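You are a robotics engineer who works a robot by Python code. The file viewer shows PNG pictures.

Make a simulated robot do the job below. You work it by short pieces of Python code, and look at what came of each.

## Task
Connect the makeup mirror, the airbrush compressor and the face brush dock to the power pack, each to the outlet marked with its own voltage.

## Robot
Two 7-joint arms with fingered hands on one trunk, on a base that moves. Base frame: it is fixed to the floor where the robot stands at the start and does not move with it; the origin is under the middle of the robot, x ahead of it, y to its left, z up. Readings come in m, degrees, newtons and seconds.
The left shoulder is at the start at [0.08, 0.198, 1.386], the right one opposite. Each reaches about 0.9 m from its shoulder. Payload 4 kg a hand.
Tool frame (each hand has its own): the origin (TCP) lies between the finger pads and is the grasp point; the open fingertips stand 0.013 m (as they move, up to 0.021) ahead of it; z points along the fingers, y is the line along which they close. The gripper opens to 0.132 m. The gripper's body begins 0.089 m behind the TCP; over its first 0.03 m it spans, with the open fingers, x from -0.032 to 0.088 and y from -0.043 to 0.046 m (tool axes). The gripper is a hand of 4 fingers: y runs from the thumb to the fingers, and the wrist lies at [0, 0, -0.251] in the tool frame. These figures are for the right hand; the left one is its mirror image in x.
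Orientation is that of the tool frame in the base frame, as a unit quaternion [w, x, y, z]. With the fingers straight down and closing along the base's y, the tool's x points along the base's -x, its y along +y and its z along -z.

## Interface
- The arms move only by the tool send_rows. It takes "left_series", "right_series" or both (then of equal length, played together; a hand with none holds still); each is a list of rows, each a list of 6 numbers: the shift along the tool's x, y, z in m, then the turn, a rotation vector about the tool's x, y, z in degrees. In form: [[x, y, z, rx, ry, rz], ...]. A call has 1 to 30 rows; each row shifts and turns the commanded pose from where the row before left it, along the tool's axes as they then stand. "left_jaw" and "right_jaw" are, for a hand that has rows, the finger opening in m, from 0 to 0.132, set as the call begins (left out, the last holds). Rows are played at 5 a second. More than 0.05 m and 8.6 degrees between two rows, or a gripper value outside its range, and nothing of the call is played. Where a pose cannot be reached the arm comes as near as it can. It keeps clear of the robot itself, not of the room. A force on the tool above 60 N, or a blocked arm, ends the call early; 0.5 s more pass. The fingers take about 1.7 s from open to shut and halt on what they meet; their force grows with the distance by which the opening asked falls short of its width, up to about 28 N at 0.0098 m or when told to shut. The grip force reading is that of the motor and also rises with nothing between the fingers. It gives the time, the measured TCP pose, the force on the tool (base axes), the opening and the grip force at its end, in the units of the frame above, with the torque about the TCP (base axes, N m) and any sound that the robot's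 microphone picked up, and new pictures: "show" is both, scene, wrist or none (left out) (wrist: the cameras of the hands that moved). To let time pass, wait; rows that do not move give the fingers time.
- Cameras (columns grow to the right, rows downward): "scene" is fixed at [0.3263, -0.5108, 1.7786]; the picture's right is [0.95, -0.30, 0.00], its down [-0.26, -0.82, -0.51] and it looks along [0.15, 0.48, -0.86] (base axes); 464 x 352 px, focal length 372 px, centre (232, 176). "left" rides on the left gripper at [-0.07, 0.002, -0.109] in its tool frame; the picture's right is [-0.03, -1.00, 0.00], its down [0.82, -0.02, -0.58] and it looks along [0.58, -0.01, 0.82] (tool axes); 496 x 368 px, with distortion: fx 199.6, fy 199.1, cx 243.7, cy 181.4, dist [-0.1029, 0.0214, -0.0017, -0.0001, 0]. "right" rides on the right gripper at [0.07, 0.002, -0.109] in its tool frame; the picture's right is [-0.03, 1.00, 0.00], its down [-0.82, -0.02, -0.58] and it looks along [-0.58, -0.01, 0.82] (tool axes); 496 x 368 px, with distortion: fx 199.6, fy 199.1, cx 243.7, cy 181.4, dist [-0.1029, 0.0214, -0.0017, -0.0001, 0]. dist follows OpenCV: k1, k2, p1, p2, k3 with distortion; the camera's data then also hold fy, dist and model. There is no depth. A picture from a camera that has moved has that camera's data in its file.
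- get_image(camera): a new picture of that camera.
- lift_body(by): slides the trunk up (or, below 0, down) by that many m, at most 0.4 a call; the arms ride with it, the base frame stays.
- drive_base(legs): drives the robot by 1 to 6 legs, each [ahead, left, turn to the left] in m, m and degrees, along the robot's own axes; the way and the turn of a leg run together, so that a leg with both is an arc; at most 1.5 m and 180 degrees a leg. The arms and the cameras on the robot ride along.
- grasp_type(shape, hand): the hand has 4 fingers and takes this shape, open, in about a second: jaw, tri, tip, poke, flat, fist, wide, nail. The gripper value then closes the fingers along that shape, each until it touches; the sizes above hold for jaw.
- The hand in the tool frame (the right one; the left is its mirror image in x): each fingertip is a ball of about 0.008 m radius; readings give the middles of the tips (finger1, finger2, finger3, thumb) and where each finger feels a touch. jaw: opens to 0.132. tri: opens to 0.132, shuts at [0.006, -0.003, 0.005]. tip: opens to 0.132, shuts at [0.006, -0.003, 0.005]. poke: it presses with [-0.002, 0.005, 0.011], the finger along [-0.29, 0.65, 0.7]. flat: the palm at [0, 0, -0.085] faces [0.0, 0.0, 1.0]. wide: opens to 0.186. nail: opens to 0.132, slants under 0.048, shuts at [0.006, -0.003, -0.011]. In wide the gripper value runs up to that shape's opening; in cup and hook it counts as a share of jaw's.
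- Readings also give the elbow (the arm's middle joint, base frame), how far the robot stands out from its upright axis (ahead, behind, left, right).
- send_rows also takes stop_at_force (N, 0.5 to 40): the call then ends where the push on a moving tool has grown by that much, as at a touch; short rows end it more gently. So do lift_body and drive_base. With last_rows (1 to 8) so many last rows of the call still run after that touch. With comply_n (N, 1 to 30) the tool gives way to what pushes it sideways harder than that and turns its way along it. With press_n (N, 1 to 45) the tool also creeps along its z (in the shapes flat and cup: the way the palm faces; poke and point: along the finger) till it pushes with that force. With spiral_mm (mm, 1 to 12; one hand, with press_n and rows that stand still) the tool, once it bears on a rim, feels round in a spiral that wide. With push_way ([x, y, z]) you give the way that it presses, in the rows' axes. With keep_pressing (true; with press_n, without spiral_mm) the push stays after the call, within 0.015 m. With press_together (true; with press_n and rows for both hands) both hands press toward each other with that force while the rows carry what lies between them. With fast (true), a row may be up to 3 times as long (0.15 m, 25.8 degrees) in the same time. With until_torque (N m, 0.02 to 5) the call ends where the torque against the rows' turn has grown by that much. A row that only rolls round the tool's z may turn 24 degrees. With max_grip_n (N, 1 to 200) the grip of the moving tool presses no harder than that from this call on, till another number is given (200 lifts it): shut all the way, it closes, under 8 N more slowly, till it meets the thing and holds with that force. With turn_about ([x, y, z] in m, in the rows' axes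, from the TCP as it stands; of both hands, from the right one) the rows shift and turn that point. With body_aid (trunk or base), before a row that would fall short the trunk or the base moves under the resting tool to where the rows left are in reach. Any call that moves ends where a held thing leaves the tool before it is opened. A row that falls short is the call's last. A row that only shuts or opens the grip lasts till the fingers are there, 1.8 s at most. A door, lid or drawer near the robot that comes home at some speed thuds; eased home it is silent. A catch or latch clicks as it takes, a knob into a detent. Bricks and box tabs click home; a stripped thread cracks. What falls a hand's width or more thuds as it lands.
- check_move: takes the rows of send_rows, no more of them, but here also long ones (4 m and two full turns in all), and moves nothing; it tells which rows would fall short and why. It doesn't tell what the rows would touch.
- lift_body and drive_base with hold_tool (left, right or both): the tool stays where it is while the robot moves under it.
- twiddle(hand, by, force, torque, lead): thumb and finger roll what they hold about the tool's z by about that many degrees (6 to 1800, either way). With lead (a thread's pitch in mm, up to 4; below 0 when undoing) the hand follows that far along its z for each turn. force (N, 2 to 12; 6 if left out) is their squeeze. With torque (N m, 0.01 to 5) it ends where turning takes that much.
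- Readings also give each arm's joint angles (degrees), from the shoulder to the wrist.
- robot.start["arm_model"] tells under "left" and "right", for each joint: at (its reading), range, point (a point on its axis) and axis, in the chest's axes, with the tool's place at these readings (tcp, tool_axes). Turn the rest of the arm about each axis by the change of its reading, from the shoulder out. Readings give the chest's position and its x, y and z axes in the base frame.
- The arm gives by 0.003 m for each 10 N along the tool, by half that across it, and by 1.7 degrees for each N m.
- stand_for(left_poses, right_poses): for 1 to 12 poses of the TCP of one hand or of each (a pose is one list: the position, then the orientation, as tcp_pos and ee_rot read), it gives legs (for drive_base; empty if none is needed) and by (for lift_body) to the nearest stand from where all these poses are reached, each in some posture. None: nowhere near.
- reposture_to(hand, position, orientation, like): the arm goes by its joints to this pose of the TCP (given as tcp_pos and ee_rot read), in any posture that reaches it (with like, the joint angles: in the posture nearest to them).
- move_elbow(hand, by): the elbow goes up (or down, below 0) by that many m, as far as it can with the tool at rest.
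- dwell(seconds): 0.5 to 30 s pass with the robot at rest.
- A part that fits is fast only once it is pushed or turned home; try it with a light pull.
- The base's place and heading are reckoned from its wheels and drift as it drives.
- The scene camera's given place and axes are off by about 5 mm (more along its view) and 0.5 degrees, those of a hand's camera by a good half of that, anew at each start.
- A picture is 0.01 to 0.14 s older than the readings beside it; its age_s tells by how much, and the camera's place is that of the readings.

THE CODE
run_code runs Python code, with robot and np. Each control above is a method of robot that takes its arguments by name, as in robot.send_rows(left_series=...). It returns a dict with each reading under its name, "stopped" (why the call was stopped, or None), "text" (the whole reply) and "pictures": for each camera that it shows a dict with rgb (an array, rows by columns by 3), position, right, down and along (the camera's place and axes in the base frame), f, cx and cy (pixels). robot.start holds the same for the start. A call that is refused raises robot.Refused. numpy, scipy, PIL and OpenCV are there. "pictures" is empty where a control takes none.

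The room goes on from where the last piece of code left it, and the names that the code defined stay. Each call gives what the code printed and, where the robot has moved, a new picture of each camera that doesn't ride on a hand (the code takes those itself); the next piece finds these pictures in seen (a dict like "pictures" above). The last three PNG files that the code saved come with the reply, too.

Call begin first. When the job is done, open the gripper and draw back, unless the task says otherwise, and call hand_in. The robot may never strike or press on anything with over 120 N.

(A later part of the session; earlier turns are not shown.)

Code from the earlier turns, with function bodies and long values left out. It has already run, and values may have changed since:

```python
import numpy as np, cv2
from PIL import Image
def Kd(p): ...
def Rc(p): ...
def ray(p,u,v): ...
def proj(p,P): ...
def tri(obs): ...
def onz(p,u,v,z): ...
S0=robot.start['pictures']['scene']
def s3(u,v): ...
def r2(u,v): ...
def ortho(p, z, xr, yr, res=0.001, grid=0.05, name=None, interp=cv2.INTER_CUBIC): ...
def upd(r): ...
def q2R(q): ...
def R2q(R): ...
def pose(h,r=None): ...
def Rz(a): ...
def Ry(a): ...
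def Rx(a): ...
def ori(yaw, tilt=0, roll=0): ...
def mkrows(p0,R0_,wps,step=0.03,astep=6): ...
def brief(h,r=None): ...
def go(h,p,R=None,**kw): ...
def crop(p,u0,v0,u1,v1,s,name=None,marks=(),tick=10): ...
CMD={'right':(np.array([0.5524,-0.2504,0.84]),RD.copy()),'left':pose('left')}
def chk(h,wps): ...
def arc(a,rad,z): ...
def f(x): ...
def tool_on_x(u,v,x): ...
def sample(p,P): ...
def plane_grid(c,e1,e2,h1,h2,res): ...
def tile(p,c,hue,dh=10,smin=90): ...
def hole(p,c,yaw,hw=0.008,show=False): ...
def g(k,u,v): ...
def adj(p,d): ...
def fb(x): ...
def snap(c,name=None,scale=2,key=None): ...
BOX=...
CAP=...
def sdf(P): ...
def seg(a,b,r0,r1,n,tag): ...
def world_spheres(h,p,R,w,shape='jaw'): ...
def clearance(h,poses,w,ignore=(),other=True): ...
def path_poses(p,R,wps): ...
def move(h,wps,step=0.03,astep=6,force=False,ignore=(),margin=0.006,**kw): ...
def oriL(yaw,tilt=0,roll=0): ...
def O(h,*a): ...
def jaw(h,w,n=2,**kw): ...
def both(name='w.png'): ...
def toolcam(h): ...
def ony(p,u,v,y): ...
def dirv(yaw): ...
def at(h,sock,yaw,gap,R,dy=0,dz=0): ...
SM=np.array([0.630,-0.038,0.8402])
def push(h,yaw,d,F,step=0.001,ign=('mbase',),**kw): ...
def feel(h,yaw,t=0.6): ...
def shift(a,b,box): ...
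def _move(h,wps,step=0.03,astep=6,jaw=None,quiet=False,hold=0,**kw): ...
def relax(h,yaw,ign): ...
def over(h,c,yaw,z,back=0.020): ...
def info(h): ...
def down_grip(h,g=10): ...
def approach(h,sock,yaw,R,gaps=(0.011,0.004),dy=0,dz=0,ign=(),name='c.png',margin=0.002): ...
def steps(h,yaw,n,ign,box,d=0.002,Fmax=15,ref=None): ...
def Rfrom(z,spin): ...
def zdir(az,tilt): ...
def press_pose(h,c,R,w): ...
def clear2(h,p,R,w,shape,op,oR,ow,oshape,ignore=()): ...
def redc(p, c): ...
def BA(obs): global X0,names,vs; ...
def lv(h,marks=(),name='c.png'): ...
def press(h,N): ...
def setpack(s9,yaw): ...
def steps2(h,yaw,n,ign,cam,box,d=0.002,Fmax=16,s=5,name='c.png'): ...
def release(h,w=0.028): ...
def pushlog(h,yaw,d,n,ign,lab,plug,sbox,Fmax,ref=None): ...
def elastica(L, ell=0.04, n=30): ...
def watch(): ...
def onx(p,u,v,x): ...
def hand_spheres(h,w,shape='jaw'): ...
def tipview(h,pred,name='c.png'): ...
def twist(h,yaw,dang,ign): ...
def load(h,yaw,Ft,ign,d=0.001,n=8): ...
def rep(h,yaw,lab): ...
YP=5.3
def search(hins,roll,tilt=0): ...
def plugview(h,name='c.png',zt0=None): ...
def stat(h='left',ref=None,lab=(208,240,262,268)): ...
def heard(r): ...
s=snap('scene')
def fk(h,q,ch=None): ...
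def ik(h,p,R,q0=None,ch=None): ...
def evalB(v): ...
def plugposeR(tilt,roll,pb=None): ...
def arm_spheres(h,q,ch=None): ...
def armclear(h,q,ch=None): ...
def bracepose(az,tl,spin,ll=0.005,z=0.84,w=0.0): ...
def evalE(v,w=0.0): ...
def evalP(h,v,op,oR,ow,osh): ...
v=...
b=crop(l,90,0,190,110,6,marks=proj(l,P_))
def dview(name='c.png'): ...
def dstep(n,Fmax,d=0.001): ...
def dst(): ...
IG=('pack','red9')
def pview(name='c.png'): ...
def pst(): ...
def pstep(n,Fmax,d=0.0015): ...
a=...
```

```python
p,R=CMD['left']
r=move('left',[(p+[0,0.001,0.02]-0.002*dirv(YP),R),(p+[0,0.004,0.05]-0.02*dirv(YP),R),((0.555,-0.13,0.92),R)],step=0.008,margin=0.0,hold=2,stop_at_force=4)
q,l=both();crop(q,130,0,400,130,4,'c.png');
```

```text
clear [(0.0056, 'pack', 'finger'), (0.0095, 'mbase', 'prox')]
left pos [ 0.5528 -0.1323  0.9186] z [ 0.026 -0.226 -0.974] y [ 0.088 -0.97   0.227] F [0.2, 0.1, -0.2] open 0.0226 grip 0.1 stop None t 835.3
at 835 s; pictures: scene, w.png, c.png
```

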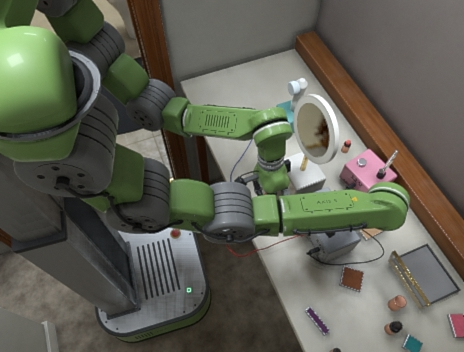

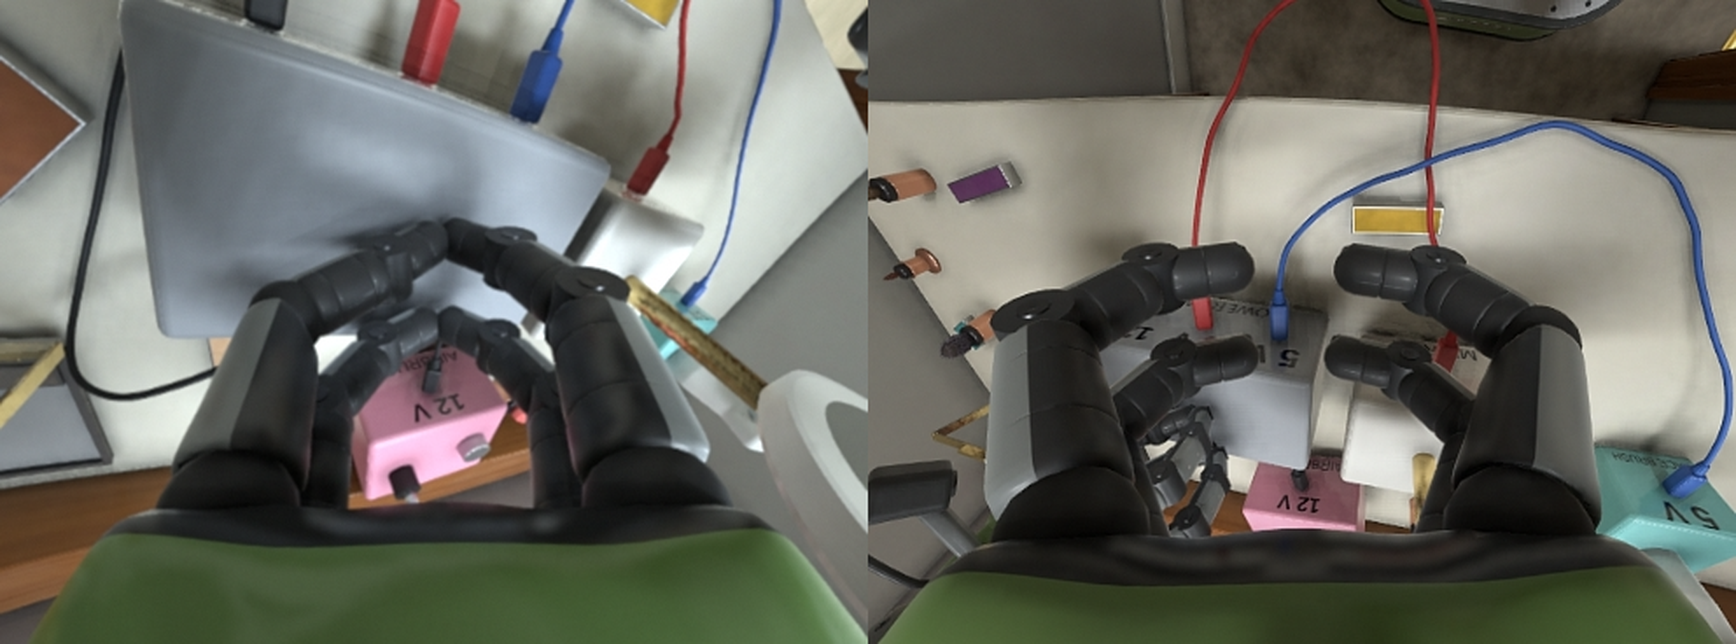

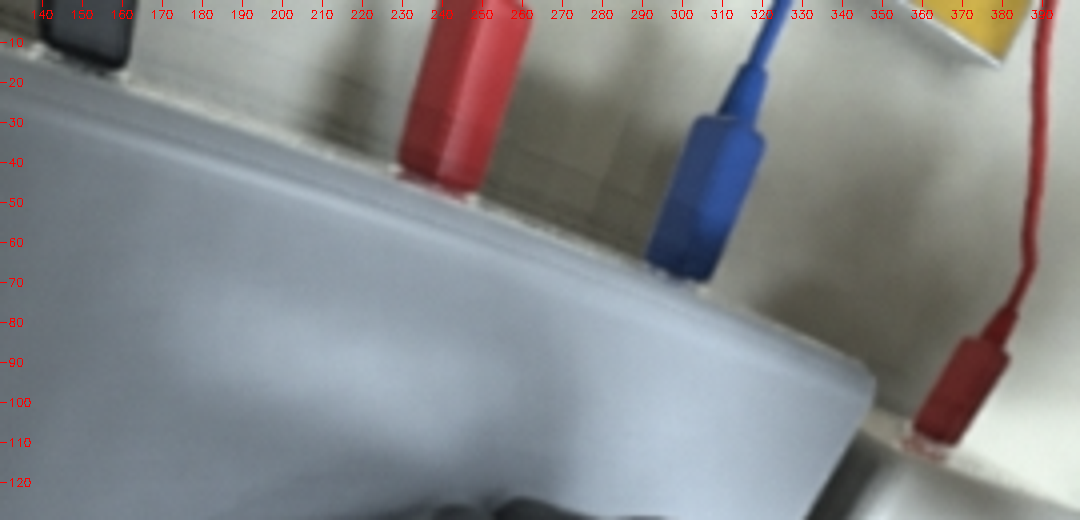

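```python
p,R=pose('right');CMD['right']=(p,R)
_move('right',[(p+[0,0.0,0.02],R),(p+[0,-0.004,0.05],R)],step=0.006,hold=2)
CMD['right']=pose('right')
move('left',[((0.55,-0.03,0.93),oriL(-25,0,-5)),((0.575,0.05,0.90),oriL(-70)),((0.59,0.035,0.868),oriL(-78))],step=0.02,hold=3,margin=0.008)
l=snap('left');q=snap('right')
SM=np.array(CAP['redM'][0]);u,v=proj(l,SM)[0];print(u,v,l['position'])
a=crop(l,int(u)-45,int(v)-30,int(u)+25,int(v)+30,10)
Image.fromarray(a).save('c.png')
Image.fromarray(np.hstack([q['rgb'],l['rgb']])).resize((1736,644),Image.LANCZOS).save('w.png')
```

```text
!! off by [-0.0022  0.0027 -0.0077] 0.3
right pos [ 0.7016 -0.1934  0.9377] z [-0.019  0.411 -0.912] y [-0.429  0.82   0.379] F [-0.1, -0.1, 0.6] open 0.0 grip 4.8 stop None t 837.8
Traceback (most recent call last):
  File "code166", line 4, in <module>
    move('left',[((0.55,-0.03,0.93),oriL(-25,0,-5)),((0.575,0.05,0.90),oriL(-70)),((0.59,0.035,0.868),oriL(-78))],step=0.02,hold=3,margin=0.008)
    ~~~~^^^^^^^^^^^^^^^^^^^^^^^^^^^^^^^^^^^^^^^^^^^^^^^^^^^^^^^^^^^^^^^^^^^^^^^^^^^^^^^^^^^^^^^^^^^^^^^^^^^^^^^^^^^^^^^^^^^^^^^^^^^^^^^^^^^^^^^^
  File "code22", line 77, in move
    if c[0][0]<margin: raise RuntimeError('clearance %s w=%.3f'%(c[:3],w))
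                       ^^^^^^^^^^^^^^^^^^^^^^^^^^^^^^^^^^^^^^^^^^^^^^^^^^^
RuntimeError: clearance [(0.0043, 'mbase', 'finger'), (0.0237, 'ring', 'wrist'), (0.0516, 'redM', 'finger')] w=0.023
at 838 s; pictures: scene
```

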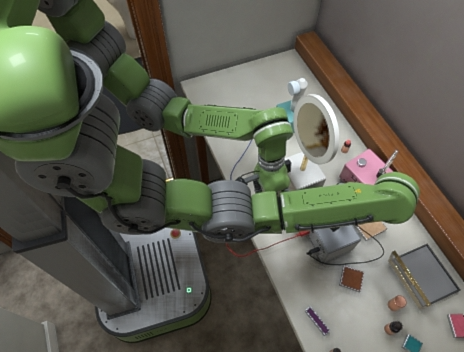

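```python
move('left',[((0.55,-0.03,0.93),oriL(-25,0,-5)),((0.57,0.06,0.92),oriL(-75)),((0.595,0.065,0.895),oriL(-90))],step=0.02,hold=3,margin=0.012)
l=snap('left');q=snap('right')
SM=np.array(CAP['redM'][0]);u,v=proj(l,SM)[0];print(u,v,l['position'])
a=crop(l,int(u)-45,int(v)-30,int(u)+25,int(v)+30,10)
Image.fromarray(a).save('c.png')
Image.fromarray(np.hstack([q['rgb'],l['rgb']])).resize((1736,644),Image.LANCZOS).save('w.png')
```

```text
clear [(0.0194, 'ring', 'body'), (0.0357, 'mbase', 'finger')]
left pos [0.5935 0.0623 0.8935] z [ 0.006  0.    -1.   ] y [-1.     0.    -0.006] F [0.2, 0.5, 0.3] open 0.0226 grip 0.0 stop None t 842.6
266.37975409485136 220.98199138715134 [0.5944 0.1318 0.998 ]
at 843 s; pictures: scene, c.png, w.png
```

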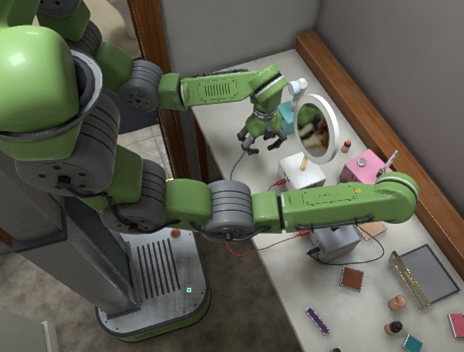

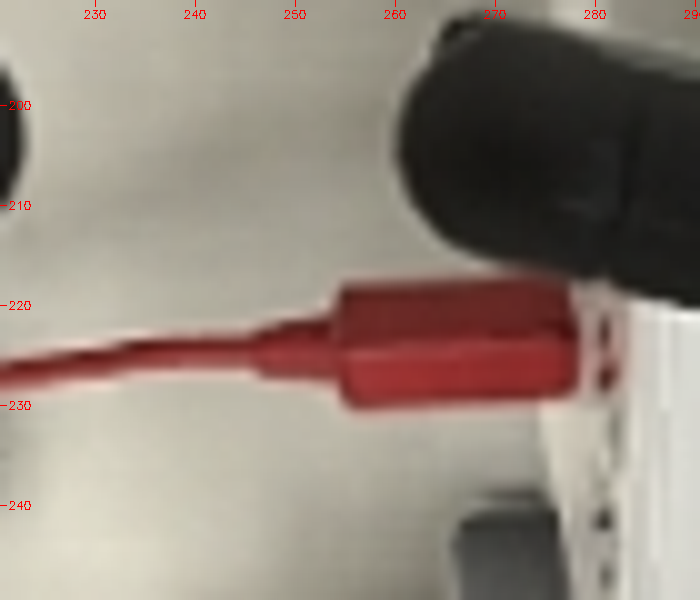

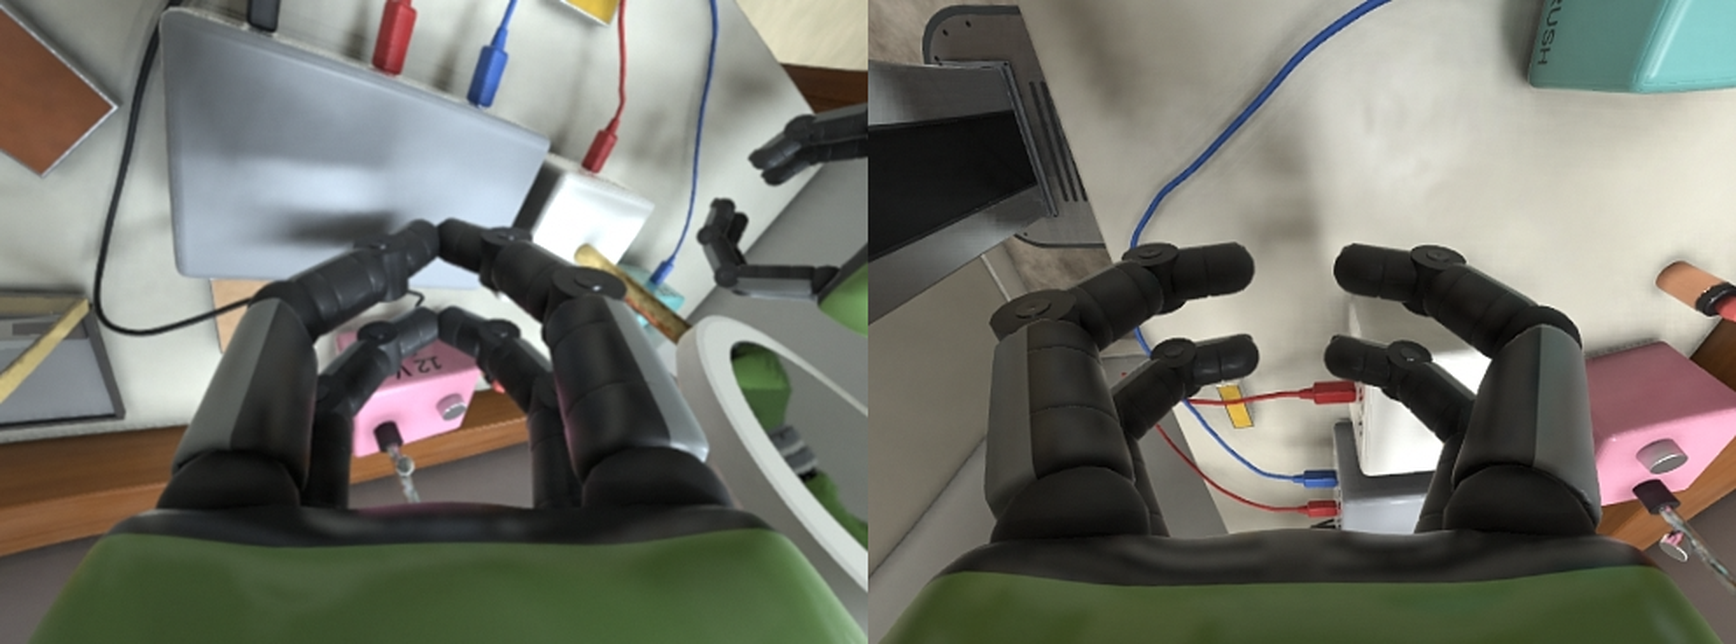

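```python
move('left',[((0.55,0.10,0.97),oriL(-60)),((0.47,0.22,1.03),oriL(-10))],step=0.03,margin=0.012)
Rv=Rz(0)@Ry(-12)@ori(85)
move('right',[((0.72,-0.22,0.96),Ry(-8)@ori(50,0,8)),((0.79,-0.205,0.92),Rv)],step=0.02,hold=3,margin=0.015)
q=snap('right','w.png')
c=np.array(BOX['comp'][0])-0.0465*dirv(14.7);c[2]=0.84;u,v=proj(q,c)[0];print(u,v,q['position'])
crop(q,int(u)-35,int(v)-30,int(u)+45,int(v)+30,10,'c.png');
```

```text
clear [(0.0234, 'ring', 'body'), (0.045, 'mbase', 'finger')]
left pos [0.4669 0.2186 1.0279] z [ 0.007 -0.007 -1.   ] y [-0.177 -0.984  0.005] F [0.1, -0.5, -0.3] open 0.0226 grip 0.1 stop None t 845.8
  clear [(0.0402, 'pack', 'finger'), (0.0455, 'ring', 'prox')]
right pos [ 0.7879 -0.2056  0.9213] z [ 0.203  0.003 -0.979] y [-0.976  0.084 -0.202] F [-0.1, 0.0, 0.1] open 0.0 grip 5.6 stop None t 849.9
244.32423933161357 200.634892735942 [ 0.7604 -0.2736  1.026 ]
at 850 s; pictures: scene, w.png, c.png
```

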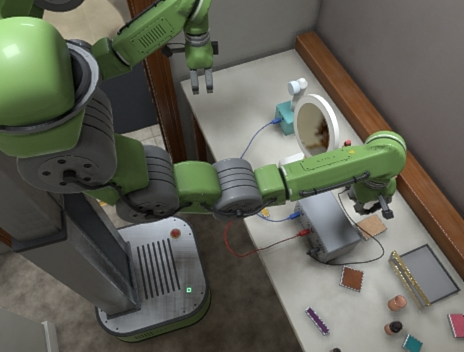

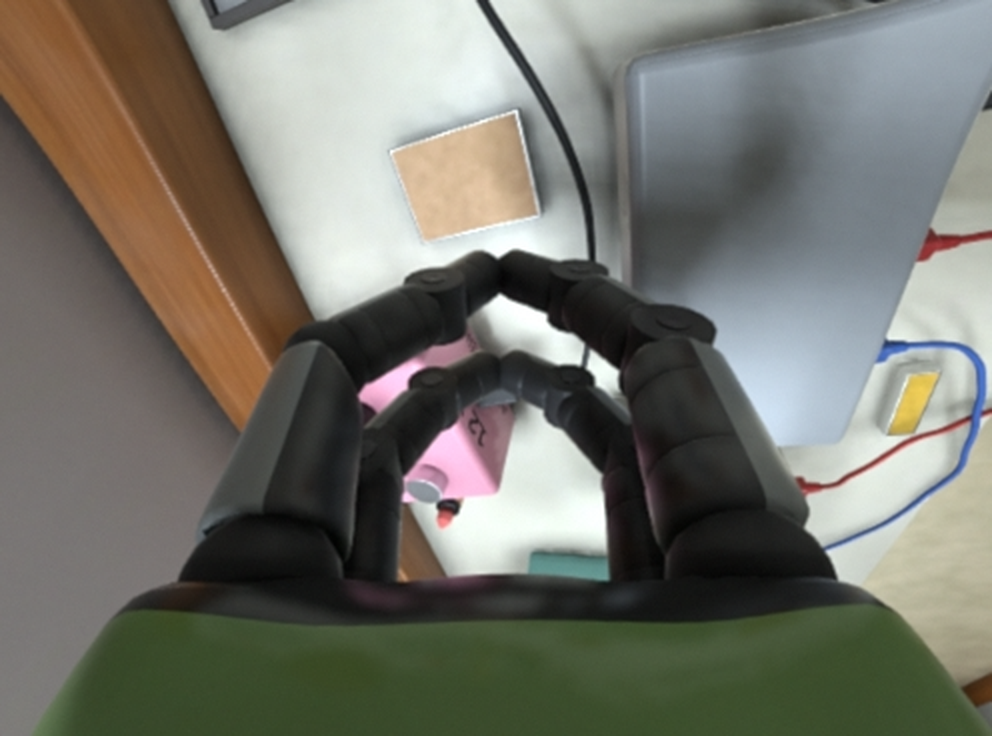

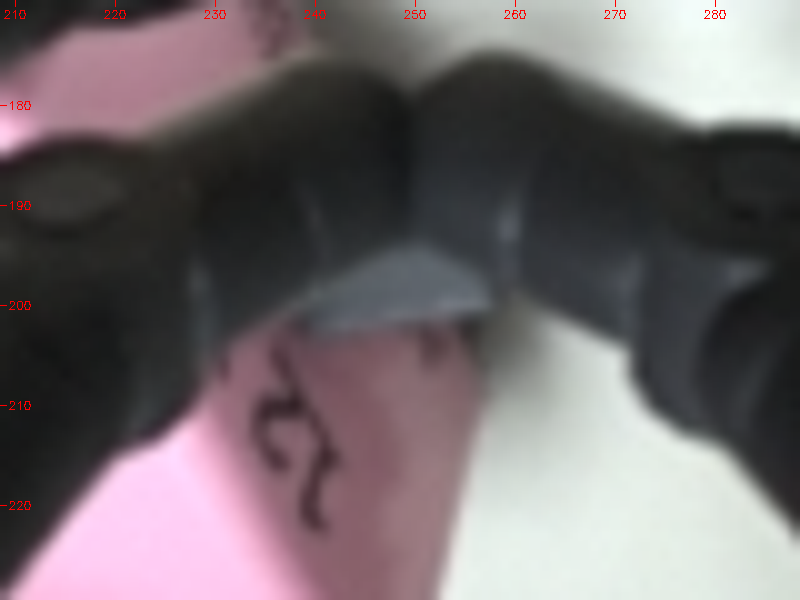

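```python
print(clearance('right',[pose('right')],0.06)[:3])
jaw('right',0.06,4,max_grip_n=10)
q=snap('right','w.png')
crop(q,int(u)-35,int(v)-30,int(u)+45,int(v)+30,10,'c.png');
```

```text
[(0.0234, 'pack', 'finger'), (0.048, 'comp', 'finger'), (0.0554, 'ring', 'body')]
right pos [ 0.788  -0.2056  0.9213] z [ 0.204  0.001 -0.979] y [-0.975  0.084 -0.203] F [-0.4, -0.7, 0.3] open 0.0595 grip 0.1 stop None t 851.5
at 852 s; pictures: scene, w.png, c.png
```

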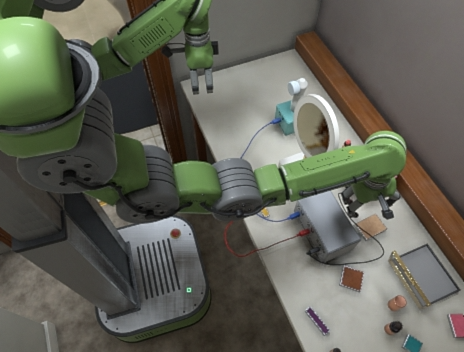

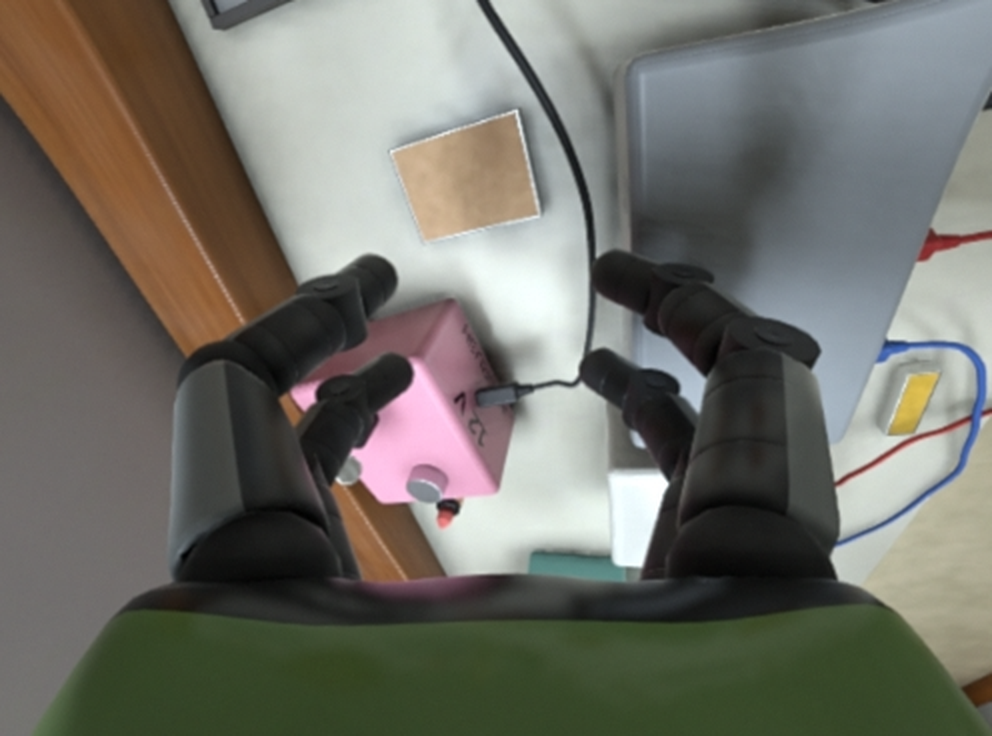

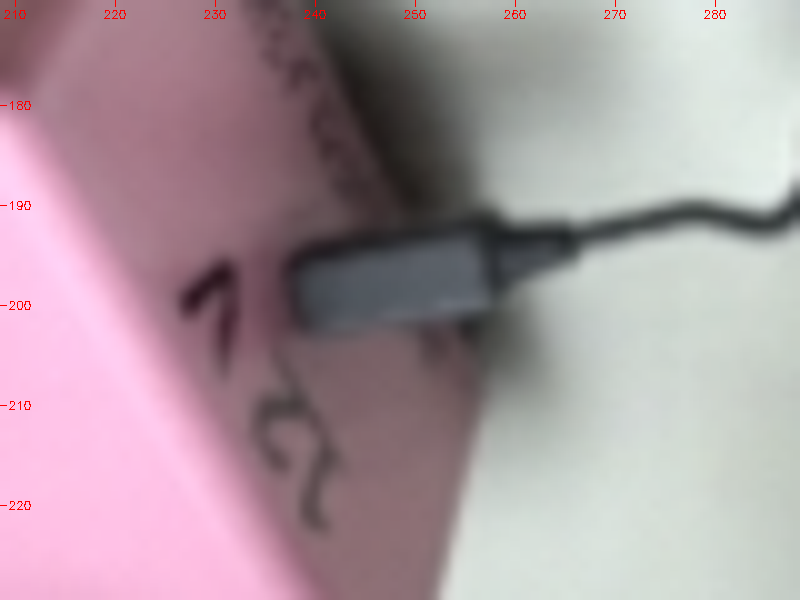

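```python
move('right',[((0.76,-0.24,0.98),Ry(-8)@ori(60)),((0.60,-0.27,1.03),ori(25)),((0.46,-0.25,1.03),ori(10))],step=0.03,margin=0.015)
r=upd(robot.grasp_type(shape='jaw',hand='left'))
jaw('right',0.12,4,max_grip_n=200)
go('left',(0.45,0.22,1.03),oriL(-5),step=0.03)
s=snap('scene')
a=crop(S0,180,40,464,352,3);b=crop(s,180,40,464,352,3)
Image.fromarray(np.hstack([a,b])).save('c.png')
both()
```

```text
Traceback (most recent call last):
  File "code170", line 1, in <module>
    move('right',[((0.76,-0.24,0.98),Ry(-8)@ori(60)),((0.60,-0.27,1.03),ori(25)),((0.46,-0.25,1.03),ori(10))],step=0.03,margin=0.015)
    ~~~~^^^^^^^^^^^^^^^^^^^^^^^^^^^^^^^^^^^^^^^^^^^^^^^^^^^^^^^^^^^^^^^^^^^^^^^^^^^^^^^^^^^^^^^^^^^^^^^^^^^^^^^^^^^^^^^^^^^^^^^^^^^^^
  File "code22", line 82, in move
    if 'every row is in reach' not in t: raise RuntimeError(t)
                                         ^^^^^^^^^^^^^^^^^^^^^
RuntimeError: right hand would fall short: row 14, 15, 16 (row 14: the arm would meet the robot's body; short by 0.01 m and 1.0 degrees; no clear posture reaches the last pose from here; it does with the base -0.071 m ahead and 0.071 to the left; it does with the tool turned by [-15.0, -3.0, 0.0] degrees about the base axes; with body_aid the robot looks for a place from which the rows are in reach)
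right fingertips at the last pose, as now bent (base frame): [[0.435, -0.217, 1.025], [0.471, -0.21, 1.025], [0.484, -0.285, 1.026], [0.448, -0.292, 1.026]]
at 852 s; pictures: scene
```

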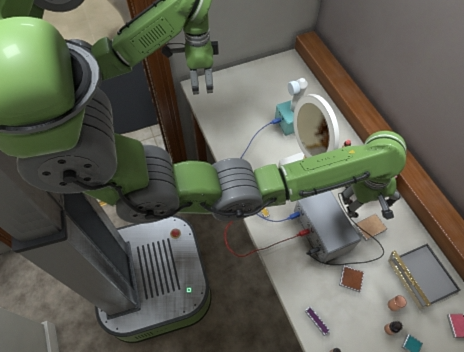

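```python
move('right',[((0.76,-0.24,0.98),Ry(-8)@ori(60)),((0.62,-0.26,1.0),ori(25)),((0.55,-0.25,1.0),ori(15))],step=0.03,margin=0.015)
print(clearance('left',[pose('left')],0.132)[:2],clearance('right',[pose('right')],0.132)[:2])
r=upd(robot.grasp_type(shape='jaw',hand='left'))
jaw('right',0.12,4,max_grip_n=200)
r=upd(robot.drive_base(legs=[[-0.13,0,0]]));print(r['stopped'],r['robot x, y, heading'],heard(r),r['left_tcp_pos'],r['right_tcp_pos'],r['left_opening'],r['right_opening'])
for h in('left','right'):CMD[h]=pose(h)
s=snap('scene')
a=crop(S0,180,40,464,352,3);b=crop(s,180,40,464,352,3)
Image.fromarray(np.hstack([a,b])).save('c.png')
both()
```

```text
clear [(0.0282, 'pack', 'finger'), (0.0566, 'comp', 'finger')]
right pos [ 0.5512 -0.2508  1.0011] z [-0.001  0.004 -1.   ] y [-0.267  0.964  0.004] F [-1.2, 0.2, -1.4] open 0.0596 grip 0.0 stop None t 854.9
[(0.1764, 'wallL', 'finger'), (0.2022, 'ring', 'finger')] [(0.1246, 'pack', 'finger'), (0.1279, 'ring', 'prox')]
right pos [ 0.5511 -0.2508  1.0012] z [-0.003  0.004 -1.   ] y [-0.267  0.964  0.004] F [0.4, 0.1, 1.0] open 0.1193 grip 0.1 stop None t 857.8
None [0.0039, 0.0248, -0.1] [] [0.3366, 0.2188, 1.0287] [0.4189, -0.2495, 1.0027] 0.1319 0.1193
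at 860 s; pictures: scene, c.png, w.png
```

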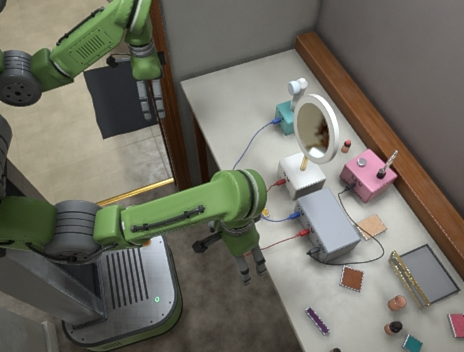

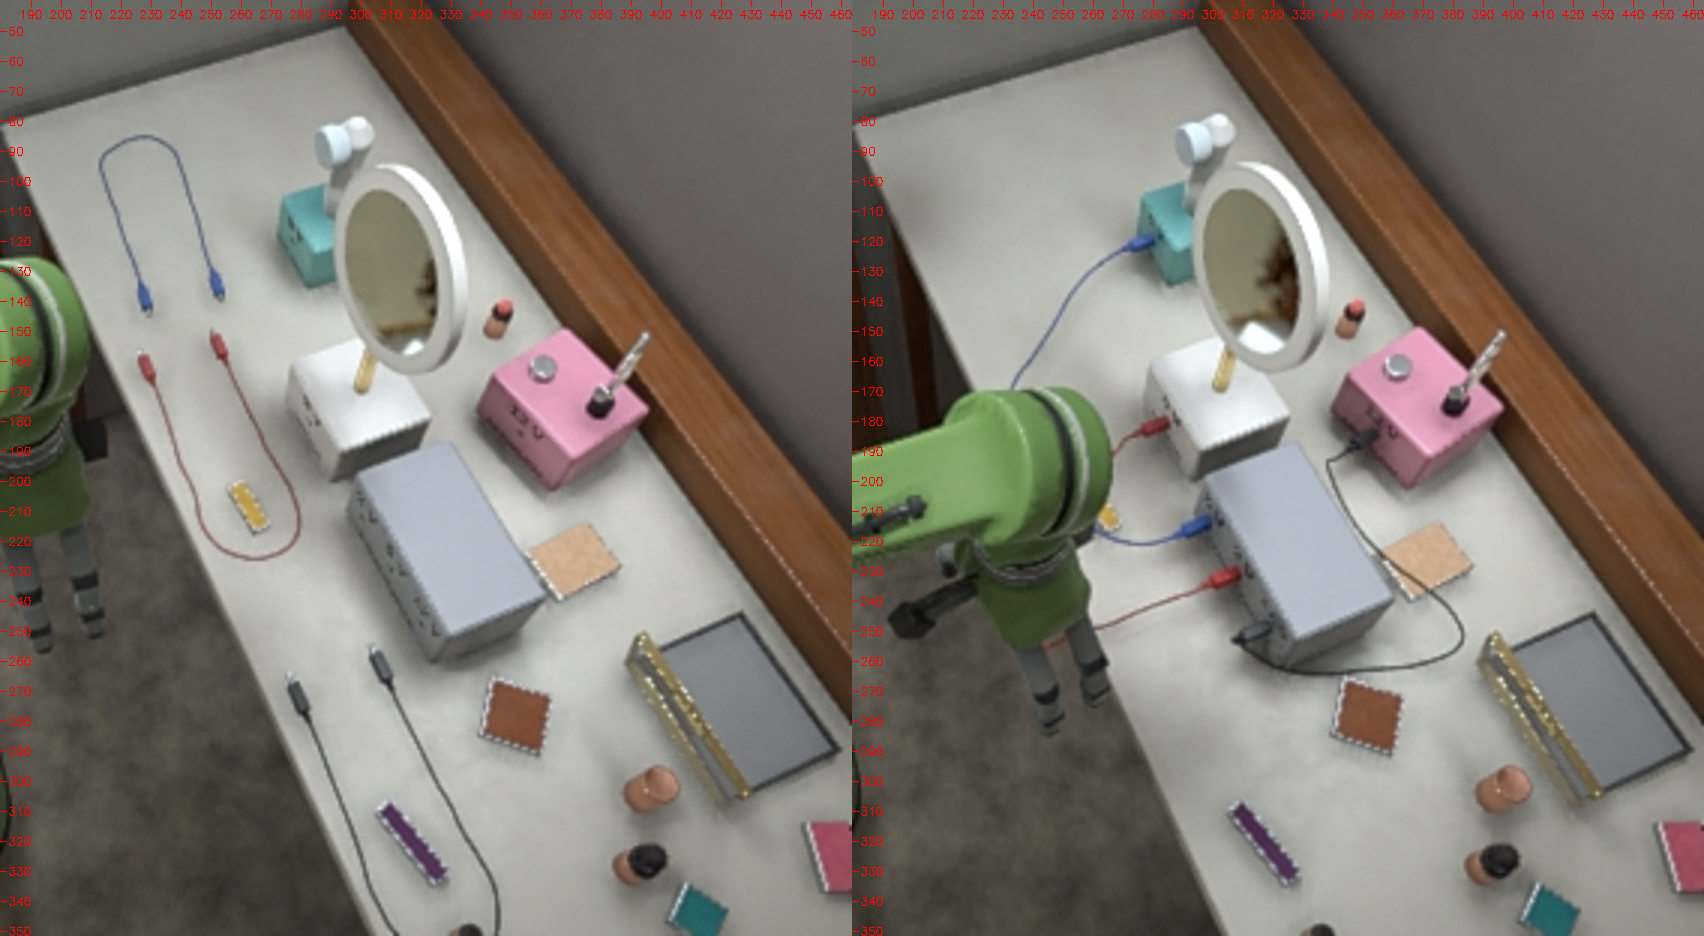

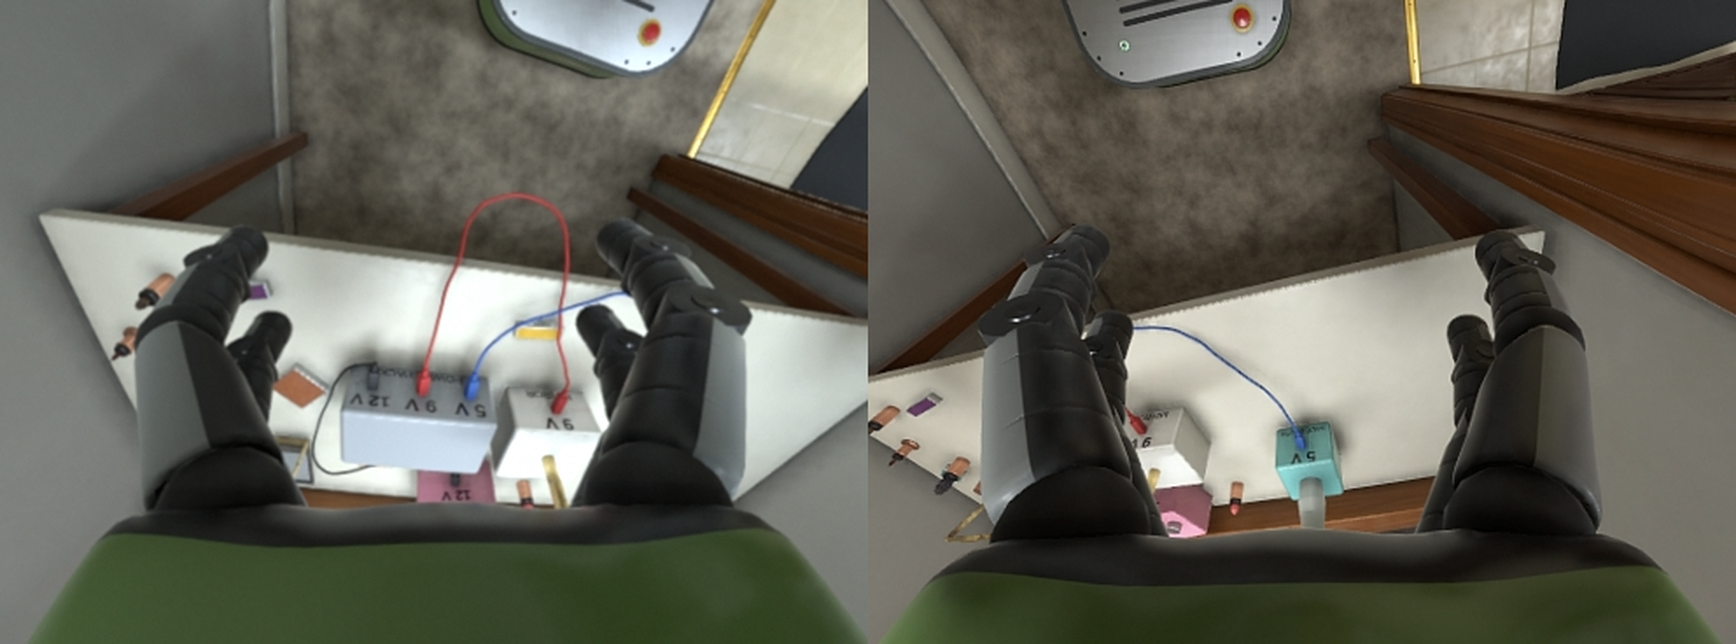

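```python
r=upd(robot.dwell(seconds=4));print(heard(r),r['left_touch'] if 'left_touch' in r else None)
s2=snap('scene')
for nm,bx,z in [('dock',(284,77,306,98),0.98),('mirror',(292,150,326,182),0.88),('comp',(352,150,398,180),0.88),('pack',(322,195,356,245),0.88),('brown',(338,263,366,293),0.81),('purple',(303,305,330,336),0.81),('lipstick',(339,137,353,154),0.83)]:
    d=shift(S0,s2,bx);c=((bx[0]+bx[2])/2,(bx[1]+bx[3])/2)
    print(nm,d,'mm',round(np.linalg.norm(onz(S0,c[0]+d[0],c[1]+d[1],z)-onz(S0,*c,z))*1000,1))
for nm,bx in [('blueD',(270,116,283,126)),('redM',(273,177,287,187)),('blueP',(287,210,301,220)),('redP',(296,227,311,237)),('blkP',(306,245,321,255)),('blkC',(343,181,356,192))]:
    print(nm,shift(s,s2,bx))
```

```text
[] None
dock (3.0, -0.75, 0.99) mm 9.4
mirror (2.25, -1.0, 0.59) mm 7.6
comp (0.75, -0.5, 0.98) mm 3.0
pack (1.25, 0.0, 0.78) mm 3.3
brown (0.0, 0.25, 0.94) mm 0.7
purple (0.0, 0.0, 0.96) mm 0.0
lipstick (0.0, 0.0, 1.0) mm 0.0
blueD (0.0, 0.0, 1.0)
redM (0.0, 0.0, 1.0)
blueP (0.0, 0.0, 1.0)
redP (0.0, 0.0, 1.0)
blkP (0.0, 0.0, 1.0)
blkC (0.0, 0.0, 1.0)
at 864 s; pictures: scene
```

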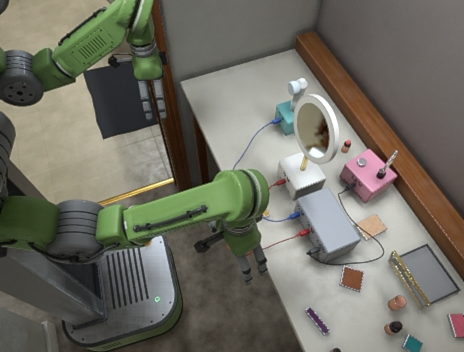

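Request:
hand_in()

```text
Handed in.
```

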